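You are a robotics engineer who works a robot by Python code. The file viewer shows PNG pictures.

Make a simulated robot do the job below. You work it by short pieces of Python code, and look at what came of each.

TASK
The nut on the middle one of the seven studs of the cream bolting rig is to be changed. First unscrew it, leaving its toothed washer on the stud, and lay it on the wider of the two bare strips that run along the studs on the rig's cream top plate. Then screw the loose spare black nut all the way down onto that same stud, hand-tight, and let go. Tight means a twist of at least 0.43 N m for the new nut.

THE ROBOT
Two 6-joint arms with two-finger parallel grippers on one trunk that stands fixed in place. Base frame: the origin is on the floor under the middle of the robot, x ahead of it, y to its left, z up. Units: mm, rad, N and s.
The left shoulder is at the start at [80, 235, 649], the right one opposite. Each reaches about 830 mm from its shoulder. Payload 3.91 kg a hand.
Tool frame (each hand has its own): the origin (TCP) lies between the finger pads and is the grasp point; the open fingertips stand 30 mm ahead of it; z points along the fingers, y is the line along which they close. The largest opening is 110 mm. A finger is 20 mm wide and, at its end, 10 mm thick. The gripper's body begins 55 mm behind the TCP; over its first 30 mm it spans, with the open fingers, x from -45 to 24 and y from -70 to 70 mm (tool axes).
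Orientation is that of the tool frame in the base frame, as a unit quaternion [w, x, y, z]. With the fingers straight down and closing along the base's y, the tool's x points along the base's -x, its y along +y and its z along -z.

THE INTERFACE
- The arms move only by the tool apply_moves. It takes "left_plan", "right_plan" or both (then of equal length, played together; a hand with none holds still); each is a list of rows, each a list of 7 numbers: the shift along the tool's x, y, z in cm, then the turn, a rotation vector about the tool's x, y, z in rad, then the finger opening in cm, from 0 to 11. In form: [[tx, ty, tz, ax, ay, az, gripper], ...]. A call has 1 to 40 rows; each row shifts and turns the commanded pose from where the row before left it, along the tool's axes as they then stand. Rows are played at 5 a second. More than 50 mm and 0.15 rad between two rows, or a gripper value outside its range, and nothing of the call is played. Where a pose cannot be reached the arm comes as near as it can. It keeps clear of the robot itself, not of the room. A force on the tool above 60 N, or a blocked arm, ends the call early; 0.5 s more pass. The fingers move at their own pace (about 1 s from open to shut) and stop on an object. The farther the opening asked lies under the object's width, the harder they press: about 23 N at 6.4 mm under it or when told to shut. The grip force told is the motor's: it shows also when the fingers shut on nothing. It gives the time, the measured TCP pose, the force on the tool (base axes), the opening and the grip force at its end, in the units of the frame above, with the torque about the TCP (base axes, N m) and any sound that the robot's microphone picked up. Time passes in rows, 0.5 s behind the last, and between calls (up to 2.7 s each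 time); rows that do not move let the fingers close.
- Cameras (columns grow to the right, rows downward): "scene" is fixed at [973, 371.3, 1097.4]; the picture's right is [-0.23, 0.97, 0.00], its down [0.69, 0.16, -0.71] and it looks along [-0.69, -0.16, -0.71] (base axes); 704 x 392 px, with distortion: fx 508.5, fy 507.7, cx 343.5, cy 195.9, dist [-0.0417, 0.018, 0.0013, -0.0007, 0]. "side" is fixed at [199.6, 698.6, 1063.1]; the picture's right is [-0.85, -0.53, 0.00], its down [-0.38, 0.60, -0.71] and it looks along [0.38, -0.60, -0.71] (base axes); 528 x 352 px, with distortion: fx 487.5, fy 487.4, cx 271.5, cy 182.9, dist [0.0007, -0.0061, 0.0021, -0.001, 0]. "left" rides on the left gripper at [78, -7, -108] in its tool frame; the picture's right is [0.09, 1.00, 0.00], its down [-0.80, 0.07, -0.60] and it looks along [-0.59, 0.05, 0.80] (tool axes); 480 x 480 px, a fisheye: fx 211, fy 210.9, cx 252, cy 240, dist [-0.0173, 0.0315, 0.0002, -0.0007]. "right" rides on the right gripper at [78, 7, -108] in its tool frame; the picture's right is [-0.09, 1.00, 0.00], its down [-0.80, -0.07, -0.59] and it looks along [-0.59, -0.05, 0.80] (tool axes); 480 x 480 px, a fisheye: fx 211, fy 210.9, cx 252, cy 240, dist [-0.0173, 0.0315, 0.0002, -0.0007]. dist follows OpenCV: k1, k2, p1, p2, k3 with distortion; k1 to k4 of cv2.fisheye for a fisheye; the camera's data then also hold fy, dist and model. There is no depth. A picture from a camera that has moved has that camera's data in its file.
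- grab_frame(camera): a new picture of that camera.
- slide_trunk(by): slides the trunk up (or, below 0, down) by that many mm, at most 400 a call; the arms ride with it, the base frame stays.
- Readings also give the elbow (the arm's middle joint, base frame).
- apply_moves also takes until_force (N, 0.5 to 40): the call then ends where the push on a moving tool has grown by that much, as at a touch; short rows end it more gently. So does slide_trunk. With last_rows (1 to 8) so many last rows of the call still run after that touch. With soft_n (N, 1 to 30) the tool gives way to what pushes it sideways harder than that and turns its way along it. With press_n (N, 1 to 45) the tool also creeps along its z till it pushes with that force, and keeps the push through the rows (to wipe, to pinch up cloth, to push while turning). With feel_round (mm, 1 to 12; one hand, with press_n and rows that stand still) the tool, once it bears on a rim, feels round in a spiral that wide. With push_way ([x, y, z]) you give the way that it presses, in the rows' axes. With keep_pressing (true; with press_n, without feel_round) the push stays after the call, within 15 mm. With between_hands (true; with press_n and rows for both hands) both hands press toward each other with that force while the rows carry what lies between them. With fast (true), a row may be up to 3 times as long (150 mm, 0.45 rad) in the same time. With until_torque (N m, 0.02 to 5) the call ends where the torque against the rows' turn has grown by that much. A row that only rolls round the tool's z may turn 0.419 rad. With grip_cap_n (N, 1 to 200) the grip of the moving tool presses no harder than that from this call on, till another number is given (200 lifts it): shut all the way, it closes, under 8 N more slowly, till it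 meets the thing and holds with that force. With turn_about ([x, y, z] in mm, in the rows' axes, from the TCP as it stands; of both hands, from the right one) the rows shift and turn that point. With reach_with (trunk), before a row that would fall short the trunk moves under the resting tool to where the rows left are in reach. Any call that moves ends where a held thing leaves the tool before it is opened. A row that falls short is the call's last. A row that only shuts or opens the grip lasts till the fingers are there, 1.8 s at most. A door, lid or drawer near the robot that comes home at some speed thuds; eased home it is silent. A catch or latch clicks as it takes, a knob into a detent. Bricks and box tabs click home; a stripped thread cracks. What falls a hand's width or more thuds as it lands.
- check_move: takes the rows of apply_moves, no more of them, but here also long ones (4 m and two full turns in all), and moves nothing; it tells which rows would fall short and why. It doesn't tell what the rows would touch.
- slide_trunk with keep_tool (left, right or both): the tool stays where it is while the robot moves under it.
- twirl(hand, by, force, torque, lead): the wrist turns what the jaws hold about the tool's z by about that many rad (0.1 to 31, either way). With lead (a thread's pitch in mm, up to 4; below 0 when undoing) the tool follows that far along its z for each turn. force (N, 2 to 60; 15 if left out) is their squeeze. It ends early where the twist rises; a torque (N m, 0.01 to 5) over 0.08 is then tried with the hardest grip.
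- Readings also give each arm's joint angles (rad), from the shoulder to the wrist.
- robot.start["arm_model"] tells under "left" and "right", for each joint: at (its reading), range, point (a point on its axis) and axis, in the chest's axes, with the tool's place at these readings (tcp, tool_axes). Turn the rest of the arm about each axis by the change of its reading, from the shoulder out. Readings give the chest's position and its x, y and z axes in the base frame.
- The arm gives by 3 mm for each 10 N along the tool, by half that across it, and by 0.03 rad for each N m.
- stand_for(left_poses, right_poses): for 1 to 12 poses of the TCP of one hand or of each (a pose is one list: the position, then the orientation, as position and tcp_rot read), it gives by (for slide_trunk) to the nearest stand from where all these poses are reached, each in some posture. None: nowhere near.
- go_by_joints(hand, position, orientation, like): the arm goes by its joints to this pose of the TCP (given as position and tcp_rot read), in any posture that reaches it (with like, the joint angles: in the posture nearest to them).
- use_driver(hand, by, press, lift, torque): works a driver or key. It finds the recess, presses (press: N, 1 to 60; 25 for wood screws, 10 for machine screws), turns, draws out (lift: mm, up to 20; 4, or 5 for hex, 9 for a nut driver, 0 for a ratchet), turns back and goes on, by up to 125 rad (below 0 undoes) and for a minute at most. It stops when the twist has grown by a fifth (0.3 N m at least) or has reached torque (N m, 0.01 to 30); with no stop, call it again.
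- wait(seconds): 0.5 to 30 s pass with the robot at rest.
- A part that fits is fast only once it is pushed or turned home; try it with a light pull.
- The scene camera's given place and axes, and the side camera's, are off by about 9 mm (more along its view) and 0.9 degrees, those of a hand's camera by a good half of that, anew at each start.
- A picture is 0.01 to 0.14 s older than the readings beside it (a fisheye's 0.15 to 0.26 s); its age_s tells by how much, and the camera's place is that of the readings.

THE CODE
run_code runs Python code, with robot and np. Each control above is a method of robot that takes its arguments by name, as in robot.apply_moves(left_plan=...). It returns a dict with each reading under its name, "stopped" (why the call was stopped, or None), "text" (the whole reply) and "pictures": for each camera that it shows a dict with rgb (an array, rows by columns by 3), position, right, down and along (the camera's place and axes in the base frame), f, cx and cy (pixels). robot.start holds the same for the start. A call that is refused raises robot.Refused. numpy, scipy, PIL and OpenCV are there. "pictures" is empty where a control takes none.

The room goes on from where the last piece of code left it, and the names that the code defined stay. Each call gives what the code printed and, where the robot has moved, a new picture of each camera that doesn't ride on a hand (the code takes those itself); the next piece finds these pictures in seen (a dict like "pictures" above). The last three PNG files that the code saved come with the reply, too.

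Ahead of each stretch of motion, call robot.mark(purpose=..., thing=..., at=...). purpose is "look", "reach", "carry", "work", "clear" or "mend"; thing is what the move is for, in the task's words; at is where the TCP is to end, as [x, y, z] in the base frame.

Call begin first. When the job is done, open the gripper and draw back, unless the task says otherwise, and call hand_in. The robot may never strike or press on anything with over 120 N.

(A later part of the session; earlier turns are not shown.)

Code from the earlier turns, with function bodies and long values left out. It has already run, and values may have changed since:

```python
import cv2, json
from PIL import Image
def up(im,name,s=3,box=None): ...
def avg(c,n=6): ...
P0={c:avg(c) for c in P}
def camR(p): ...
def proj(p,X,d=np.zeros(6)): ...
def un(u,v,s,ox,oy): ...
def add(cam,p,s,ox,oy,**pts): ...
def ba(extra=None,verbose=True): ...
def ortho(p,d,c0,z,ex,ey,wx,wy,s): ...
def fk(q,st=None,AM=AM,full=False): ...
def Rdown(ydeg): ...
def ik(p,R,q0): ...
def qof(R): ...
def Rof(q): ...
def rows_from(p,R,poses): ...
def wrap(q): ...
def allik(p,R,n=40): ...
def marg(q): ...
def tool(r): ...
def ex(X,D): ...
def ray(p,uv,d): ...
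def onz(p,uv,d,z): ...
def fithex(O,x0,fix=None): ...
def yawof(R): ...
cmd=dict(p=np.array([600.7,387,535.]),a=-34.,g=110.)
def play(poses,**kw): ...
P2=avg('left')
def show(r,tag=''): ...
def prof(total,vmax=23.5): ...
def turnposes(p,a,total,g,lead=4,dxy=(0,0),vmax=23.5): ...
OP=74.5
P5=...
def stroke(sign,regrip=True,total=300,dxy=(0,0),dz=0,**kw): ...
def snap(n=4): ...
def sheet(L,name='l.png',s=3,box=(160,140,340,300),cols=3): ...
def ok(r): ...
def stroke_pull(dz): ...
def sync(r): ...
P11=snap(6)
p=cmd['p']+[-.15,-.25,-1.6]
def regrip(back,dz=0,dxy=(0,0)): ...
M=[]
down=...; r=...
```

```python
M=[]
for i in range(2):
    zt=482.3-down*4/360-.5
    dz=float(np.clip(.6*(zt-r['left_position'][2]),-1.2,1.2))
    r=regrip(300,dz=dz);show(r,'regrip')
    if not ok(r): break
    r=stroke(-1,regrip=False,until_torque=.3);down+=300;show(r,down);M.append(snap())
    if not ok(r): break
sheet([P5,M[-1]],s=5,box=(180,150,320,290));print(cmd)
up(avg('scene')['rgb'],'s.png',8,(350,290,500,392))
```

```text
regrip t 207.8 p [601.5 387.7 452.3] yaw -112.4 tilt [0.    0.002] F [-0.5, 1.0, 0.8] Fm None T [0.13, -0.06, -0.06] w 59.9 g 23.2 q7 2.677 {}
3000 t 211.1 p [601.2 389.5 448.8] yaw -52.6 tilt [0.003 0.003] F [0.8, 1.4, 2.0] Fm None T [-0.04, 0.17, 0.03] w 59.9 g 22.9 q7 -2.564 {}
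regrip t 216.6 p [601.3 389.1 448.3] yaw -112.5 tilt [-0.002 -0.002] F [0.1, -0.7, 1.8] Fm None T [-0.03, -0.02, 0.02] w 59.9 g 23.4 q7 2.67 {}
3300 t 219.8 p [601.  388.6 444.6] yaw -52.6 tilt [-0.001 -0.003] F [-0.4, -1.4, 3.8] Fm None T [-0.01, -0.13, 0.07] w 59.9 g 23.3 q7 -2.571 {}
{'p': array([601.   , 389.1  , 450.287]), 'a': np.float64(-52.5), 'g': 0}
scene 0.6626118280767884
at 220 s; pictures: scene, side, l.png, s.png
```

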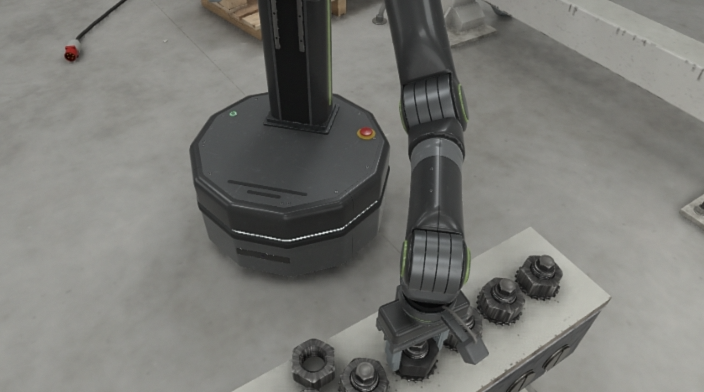

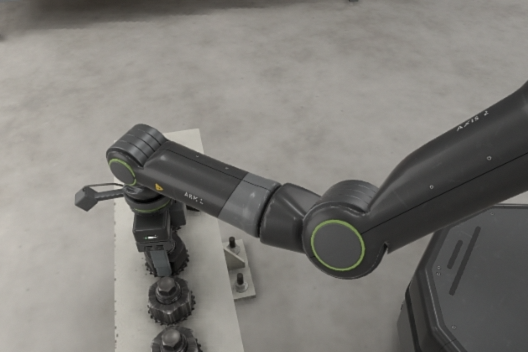

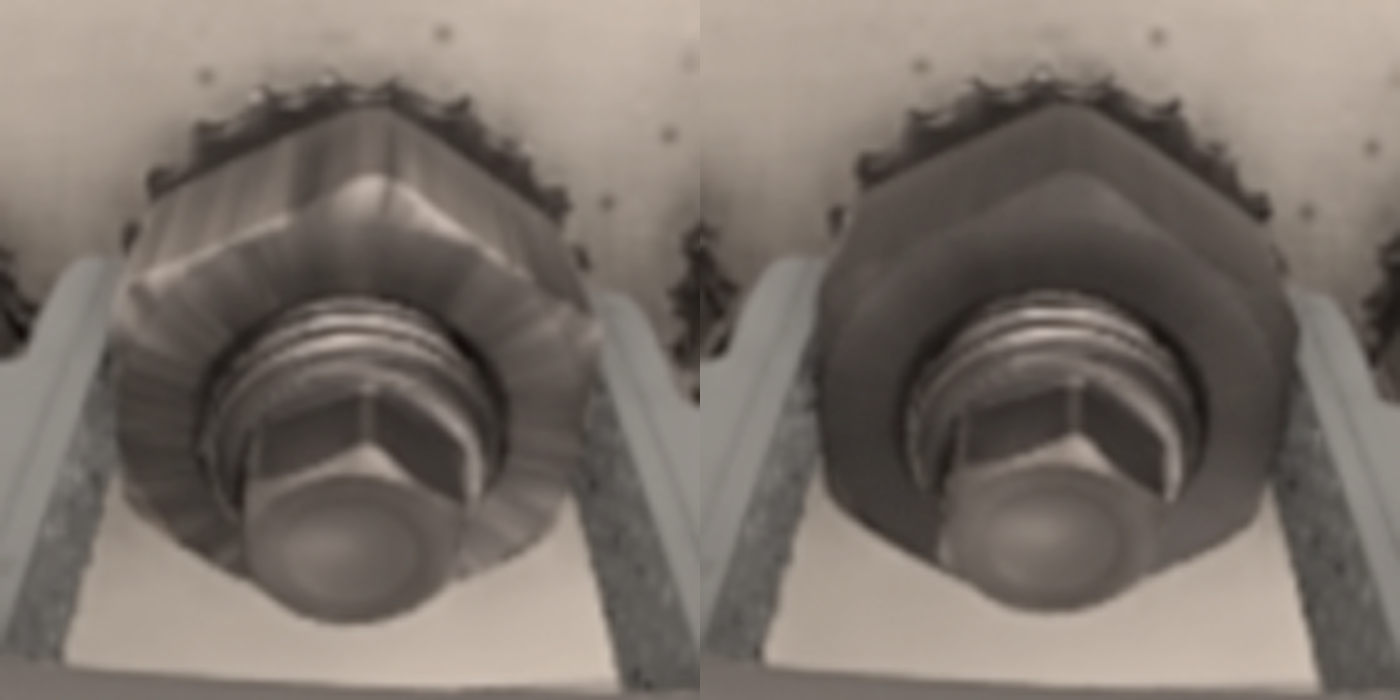

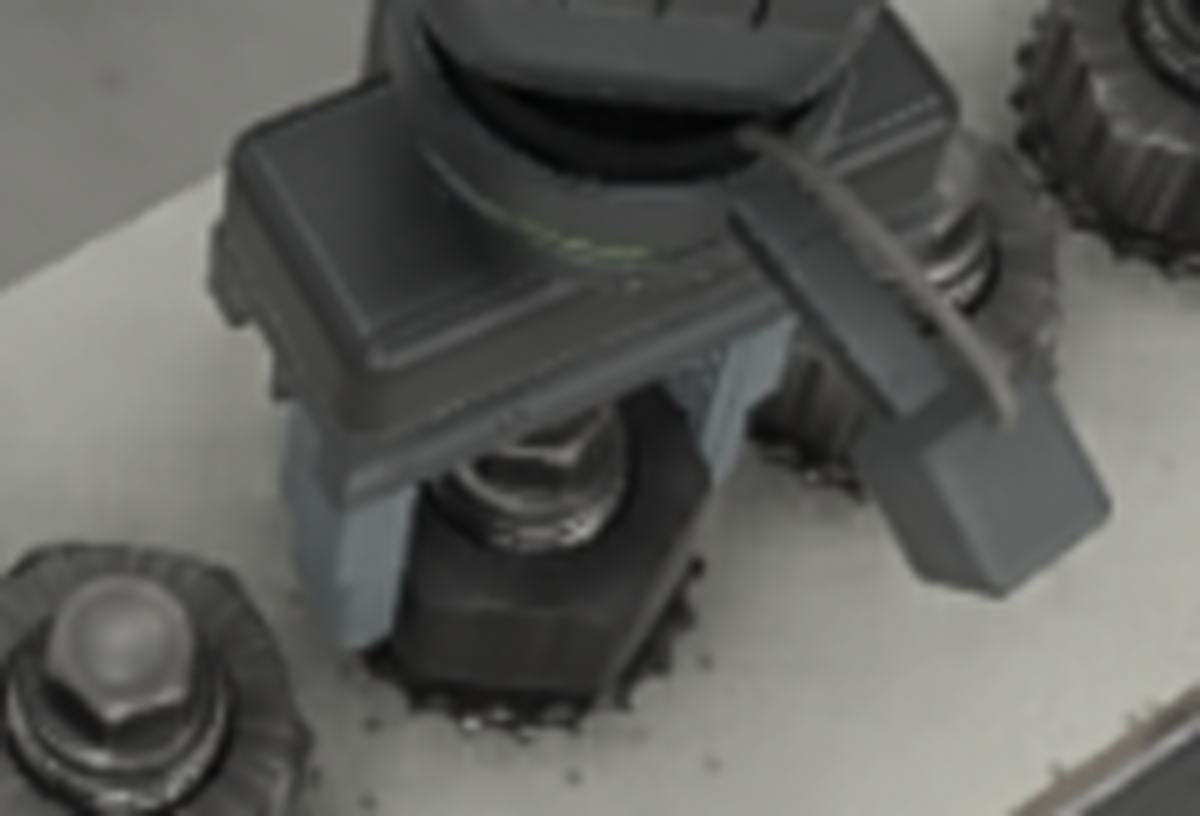

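```python
cmd['p'][2]=444.7
r=regrip(300,dz=.5);show(r,'regrip')
p,a=cmd['p'].copy(),cmd['a']
das=np.cumsum([10,20,22,22,22,22,22,20,18,16,14,12,10,9,8,8,7,7,7,6,6,6,6]);print(das[-1])
r=play([(p+[0,0,-3.7*d/360],a-d,0) for d in das],until_torque=.3);show(r,'turn');down+=300
M.append(snap());sheet([P2,M[-1]],s=5,box=(180,150,320,290))
```

```text
regrip t 224.7 p [601.2 389.1 442.7] yaw -112.6 tilt [-0.002 -0.002] F [0.2, -3.4, -0.4] Fm None T [0.3, -0.05, -0.01] w 60.0 g 22.9 q7 2.665 {}
300
turn t 229.4 p [601.8 388.9 439.1] yaw -35.2 tilt [-0.003 -0.006] F [0.7, -1.5, 0.6] Fm None T [-0.01, -0.14, -0.43] w 60.0 g 22.4 q7 -2.271 {'stopped': 'stopped in row 22 (left hand): the torque grew by the amount asked; the commanded pose is now the measured one', 'stopped in row 22 (left hand)': 'the torque grew by the amount asked; the commanded pose is now the measured one'}
at 229 s; pictures: scene, side, l.png
```

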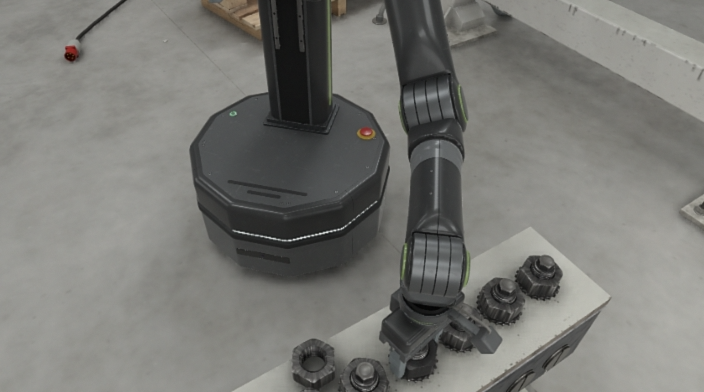

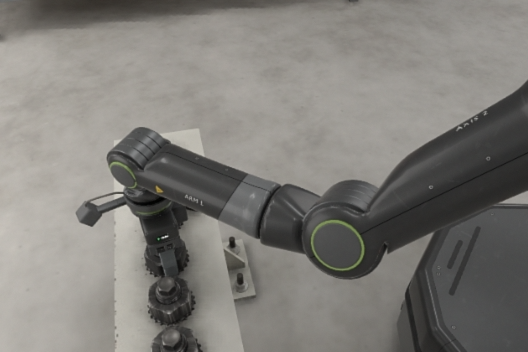

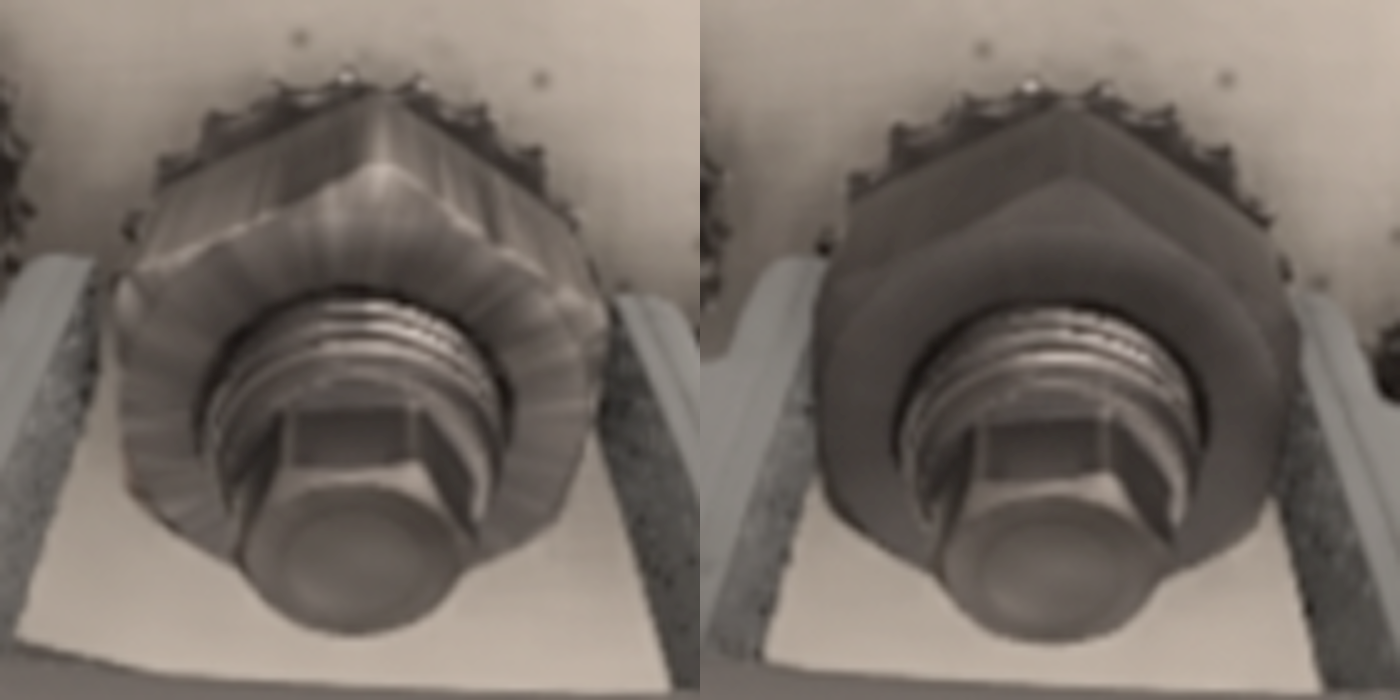

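```python
p,R=tool(r);cmd.update(p=p,a=yawof(R))
for i in range(8):
    a=cmd['a'];T=r['left_wrist_torque'][2]
    st=float(np.clip((.85-T)*2.2,1.0,3.0))
    r=play([(p,a-st/2,0),(p,a-st,0)]);show(r,'snug')
    if r['stopped'] or r['left_wrist_torque'][2]>.72 or r['left_width']>61: break
M.append(snap());sheet(M[-2:],s=5,box=(180,150,320,290))
```

```text
snug t 230.2 p [601.8 388.9 439.1] yaw -36.3 tilt [-0.005 -0.007] F [0.5, -1.3, 0.9] Fm None T [-0.16, -0.14, 0.44] w 60.0 g 22.8 q7 -2.292 {}
snug t 230.7 p [601.8 388.9 439. ] yaw -37.0 tilt [-0.005 -0.007] F [1.1, -1.3, 1.3] Fm None T [0.02, 0.05, 0.49] w 60.0 g 22.8 q7 -2.306 {}
snug t 231.5 p [601.8 388.9 439. ] yaw -38.2 tilt [-0.004 -0.006] F [0.2, 1.7, 1.9] Fm None T [0.13, 0.03, 0.52] w 60.0 g 22.1 q7 -2.323 {}
snug t 232.1 p [601.8 388.9 439. ] yaw -39.3 tilt [-0.003 -0.004] F [1.3, -0.3, 0.4] Fm None T [0.06, 0.2, 0.56] w 60.0 g 22.7 q7 -2.344 {}
snug t 232.8 p [601.8 388.9 439. ] yaw -40.2 tilt [-0.003 -0.003] F [0.3, 1.2, 0.7] Fm None T [-0.17, -0.12, 0.56] w 60.0 g 22.3 q7 -2.36 {}
snug t 233.4 p [601.9 388.9 439. ] yaw -40.9 tilt [-0.005 -0.004] F [-0.5, -1.3, 1.7] Fm None T [-0.07, -0.07, 0.6] w 60.0 g 22.9 q7 -2.372 {}
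snug t 234.8 p [601.9 388.9 439. ] yaw -42.1 tilt [-0.004 -0.006] F [-1.2, 3.6, 1.2] Fm None T [-0.01, -0.04, 0.6] w 60.0 g 23.1 q7 -2.393 {}
snug t 235.5 p [601.9 388.8 439. ] yaw -42.7 tilt [-0.007 -0.005] F [-0.7, 4.4, -0.7] Fm None T [0.01, -0.05, 0.65] w 60.1 g 23.0 q7 -2.405 {}
at 236 s; pictures: scene, side, l.png
```

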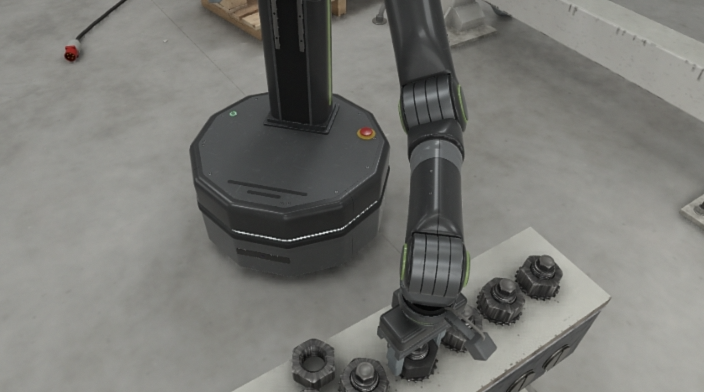

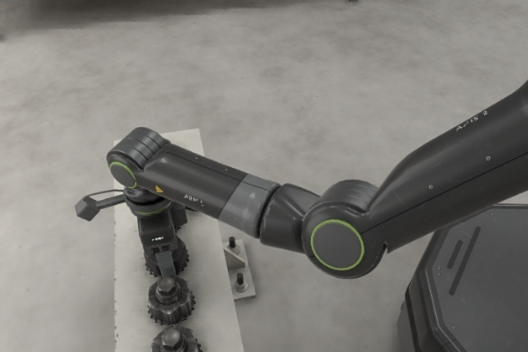

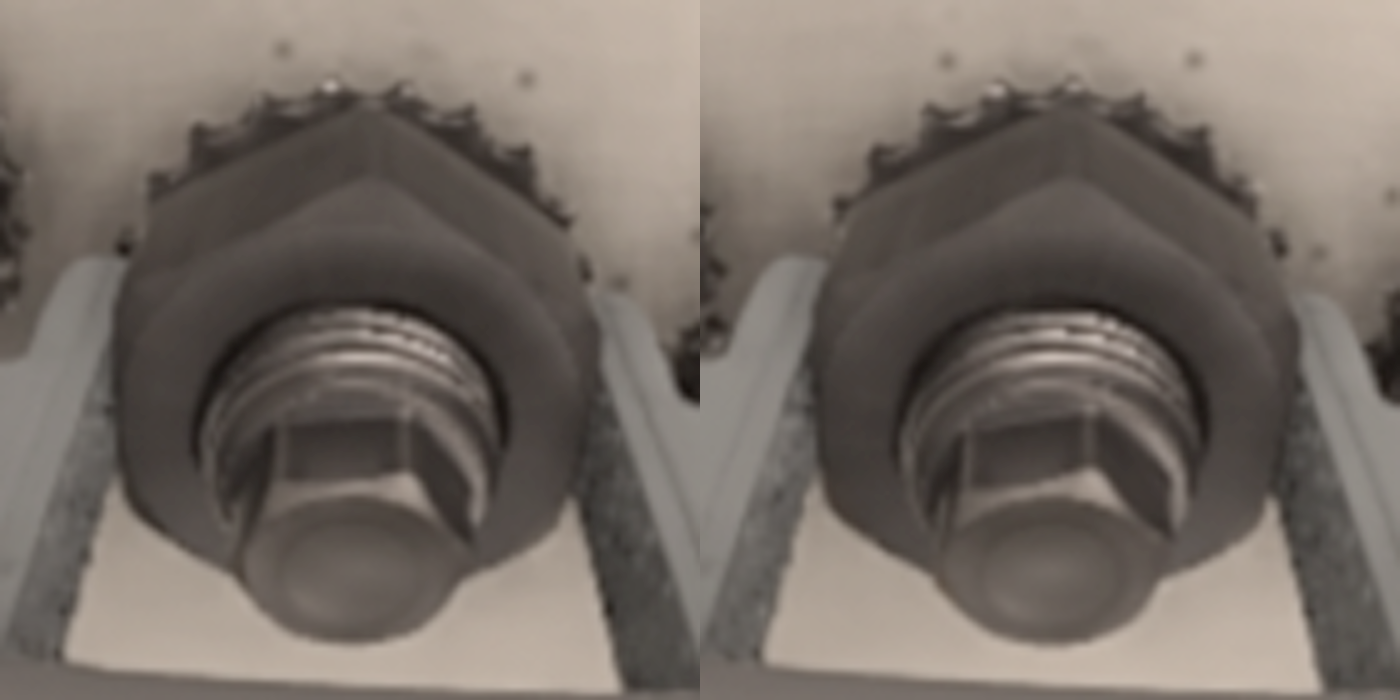

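```python
p=cmd['p'].copy();a=cmd['a']
robot.mark(purpose='clear',thing='new black nut on the middle stud',at=[float(p[0]),float(p[1]),545])
r=play([(p,a,70)]+[([p[0]-.5,p[1],z],a,70) for z in (443,453,468,486,505,523,537,544,545)]);show(r,'clear')
F={c:avg(c) for c in ['scene','side','left']}
sheet([F['left']],s=4,box=(20,80,460,290))
a_=np.vstack([cv2.resize(x['rgb'][220:392,260:620],None,fx=4,fy=4,interpolation=cv2.INTER_CUBIC) for x in (P0['scene'],F['scene'])]);Image.fromarray(a_).save('s.png')
a_=np.hstack([cv2.resize(x['rgb'][120:352,100:260],None,fx=5,fy=5,interpolation=cv2.INTER_CUBIC) for x in (P0['side'],F['side'])]);Image.fromarray(a_).save('s2.png')
```

```text
clear t 238.5 p [601.8 387.5 545.7] yaw -44.1 tilt [ 0.003 -0.003] F [0.0, 0.7, 0.3] Fm None T [0.0, -0.01, -0.04] w 70.1 g 0.1 q7 -2.339 {}
scene 0.6631837109854435
side 0.6650611293732738
left 4.558984642069628
at 239 s; pictures: scene, side, l.png, s.png, s2.png
```

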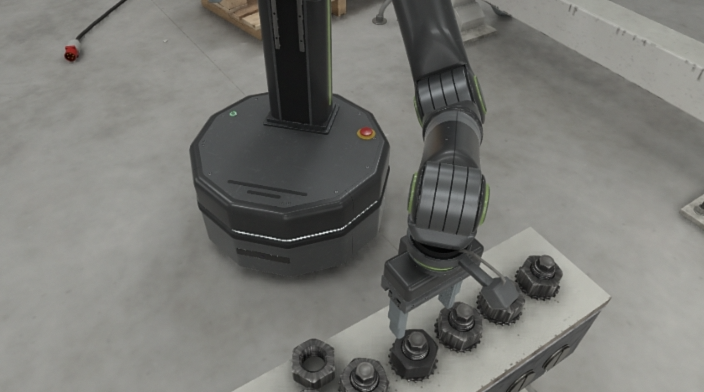

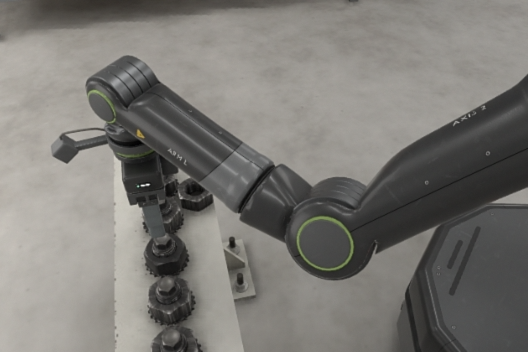

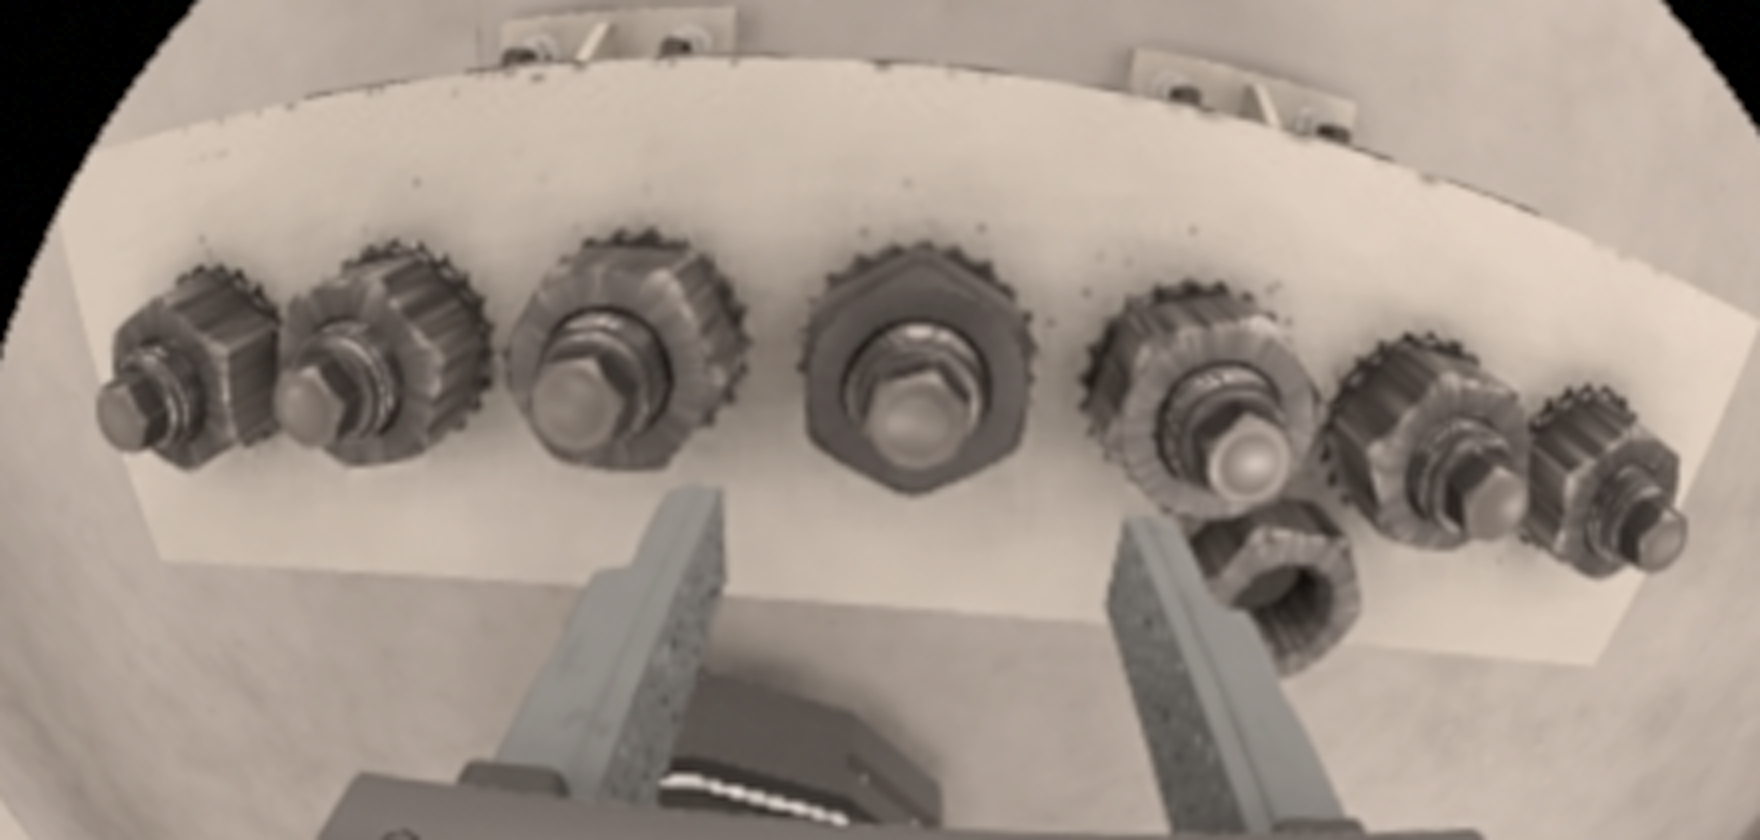

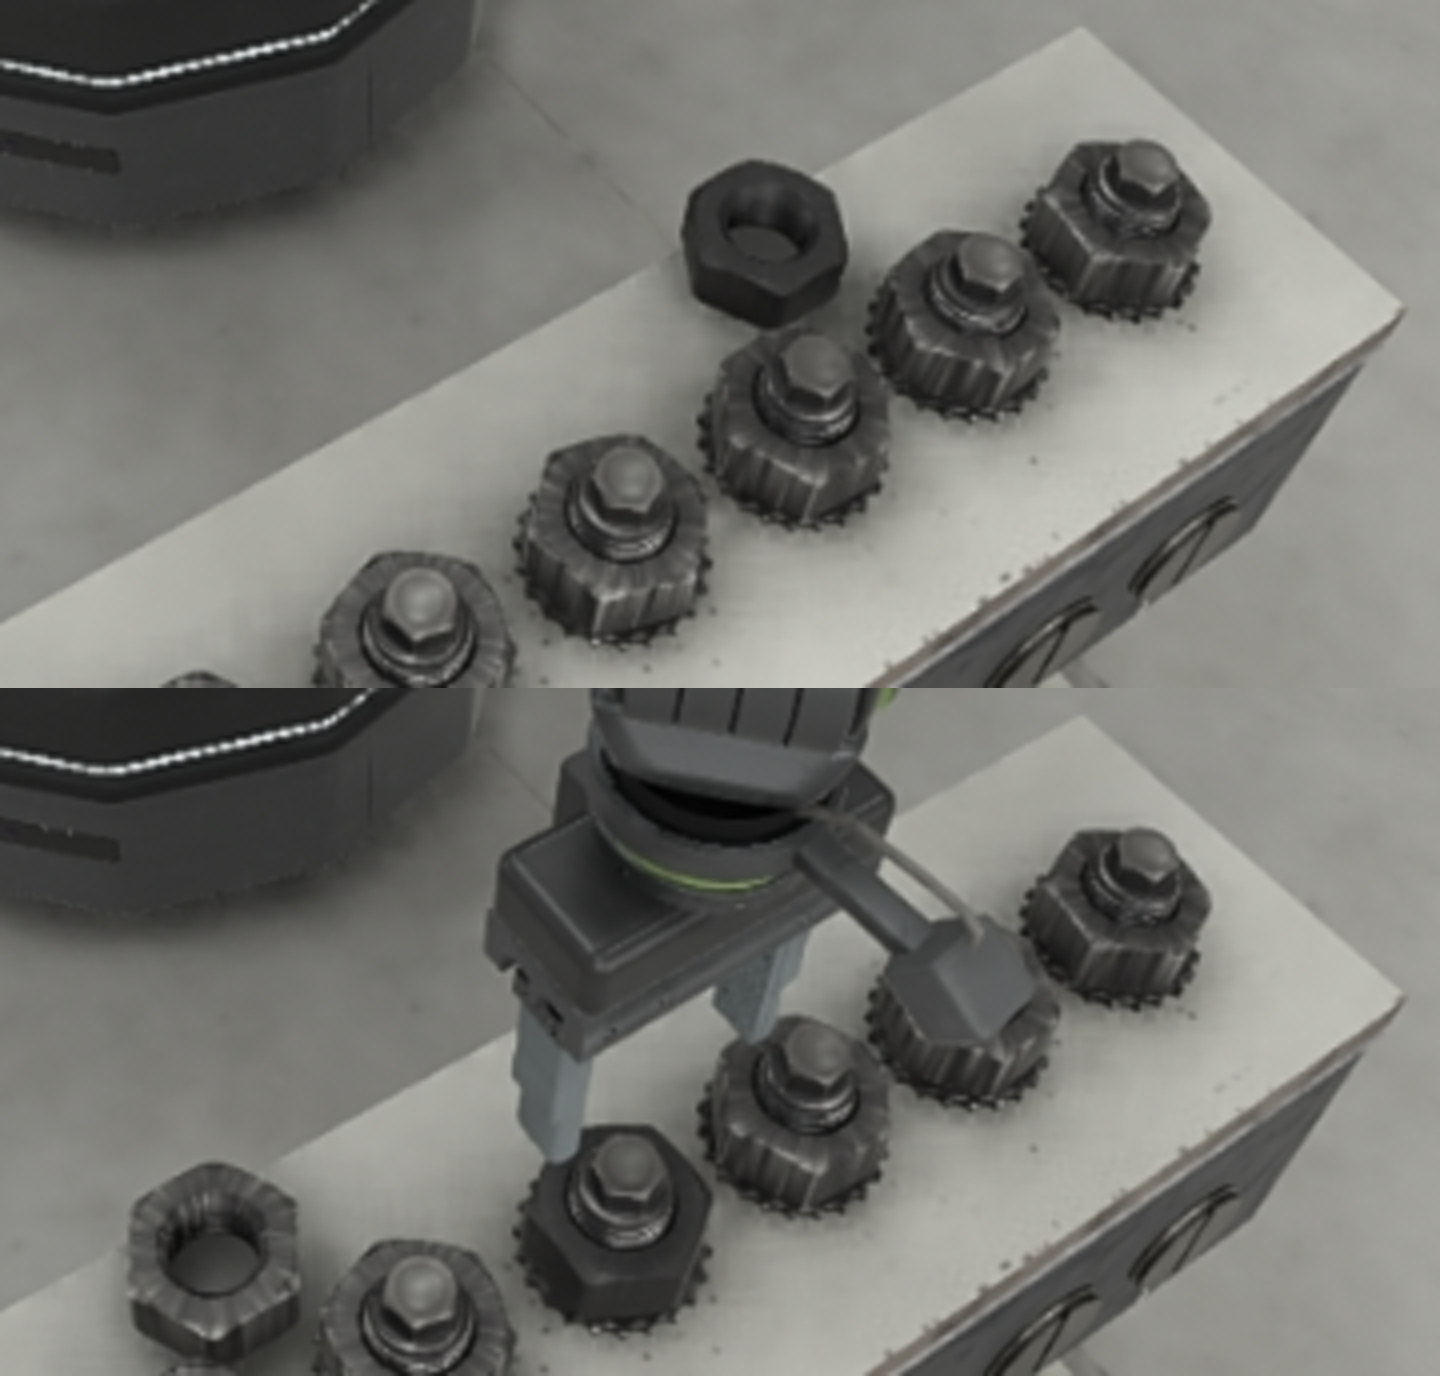

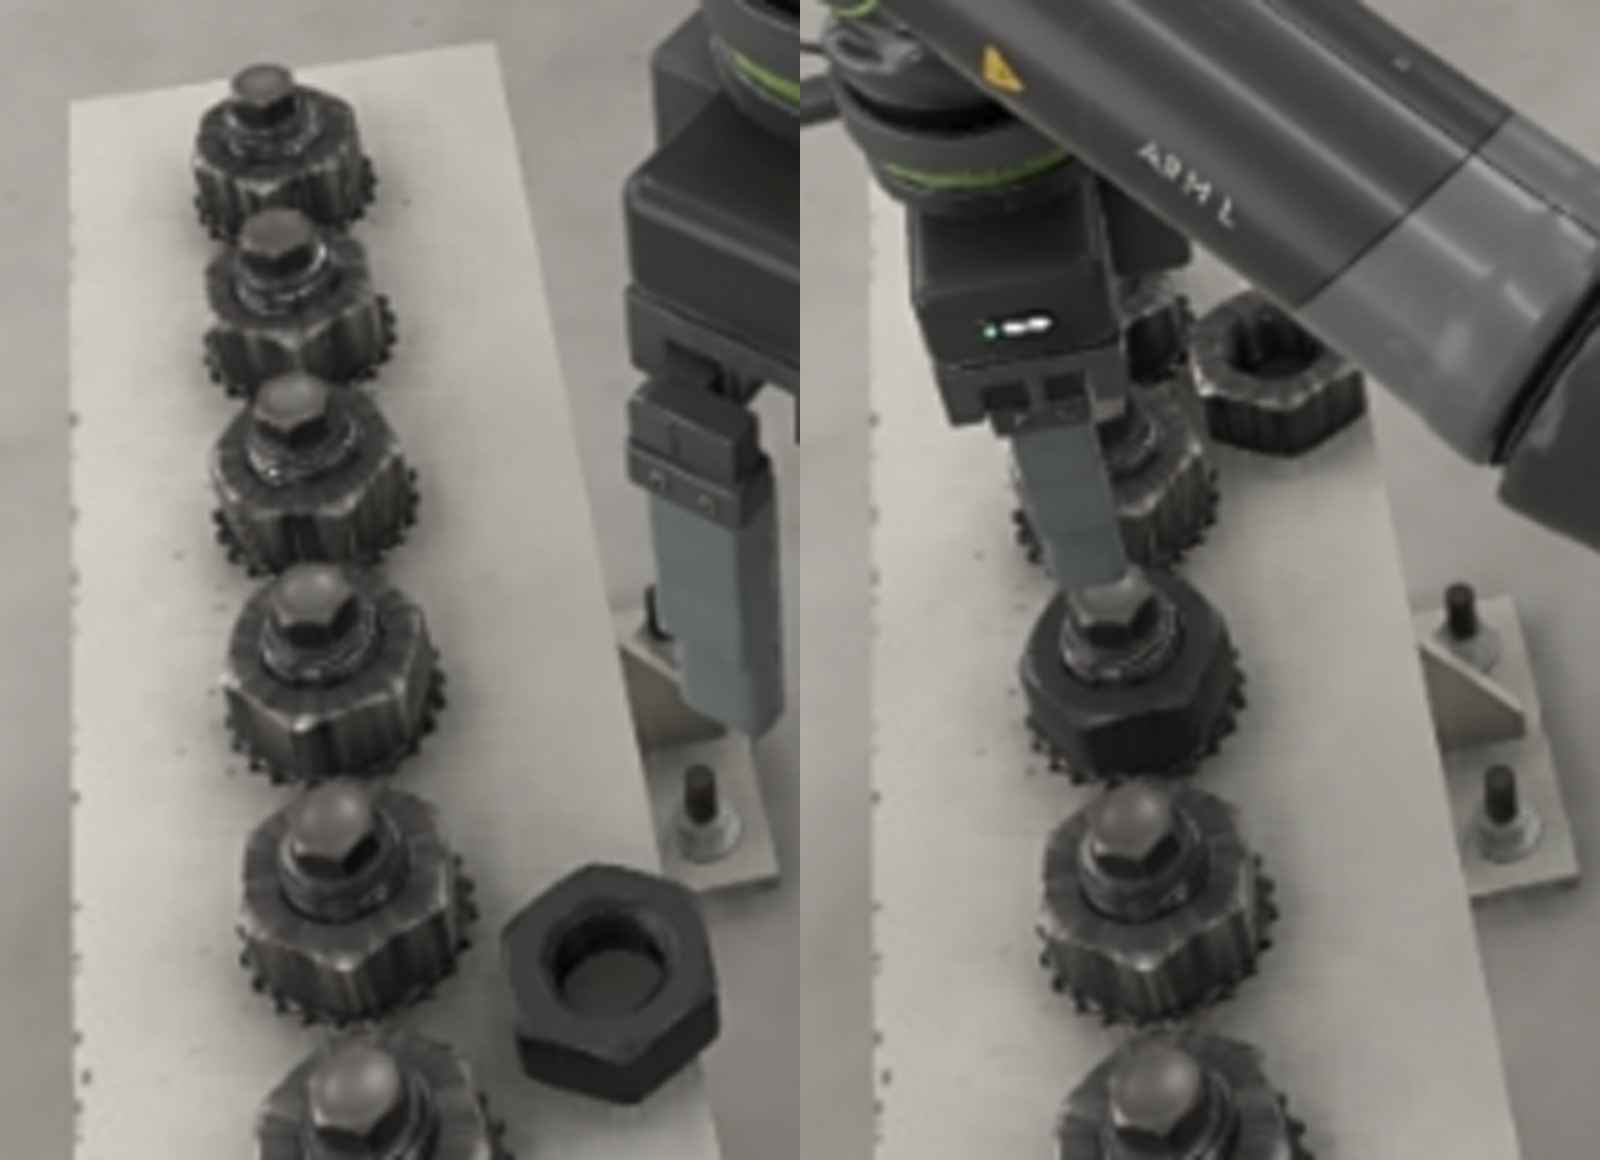

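Request:
hand_in()

```text
Handed in.
```

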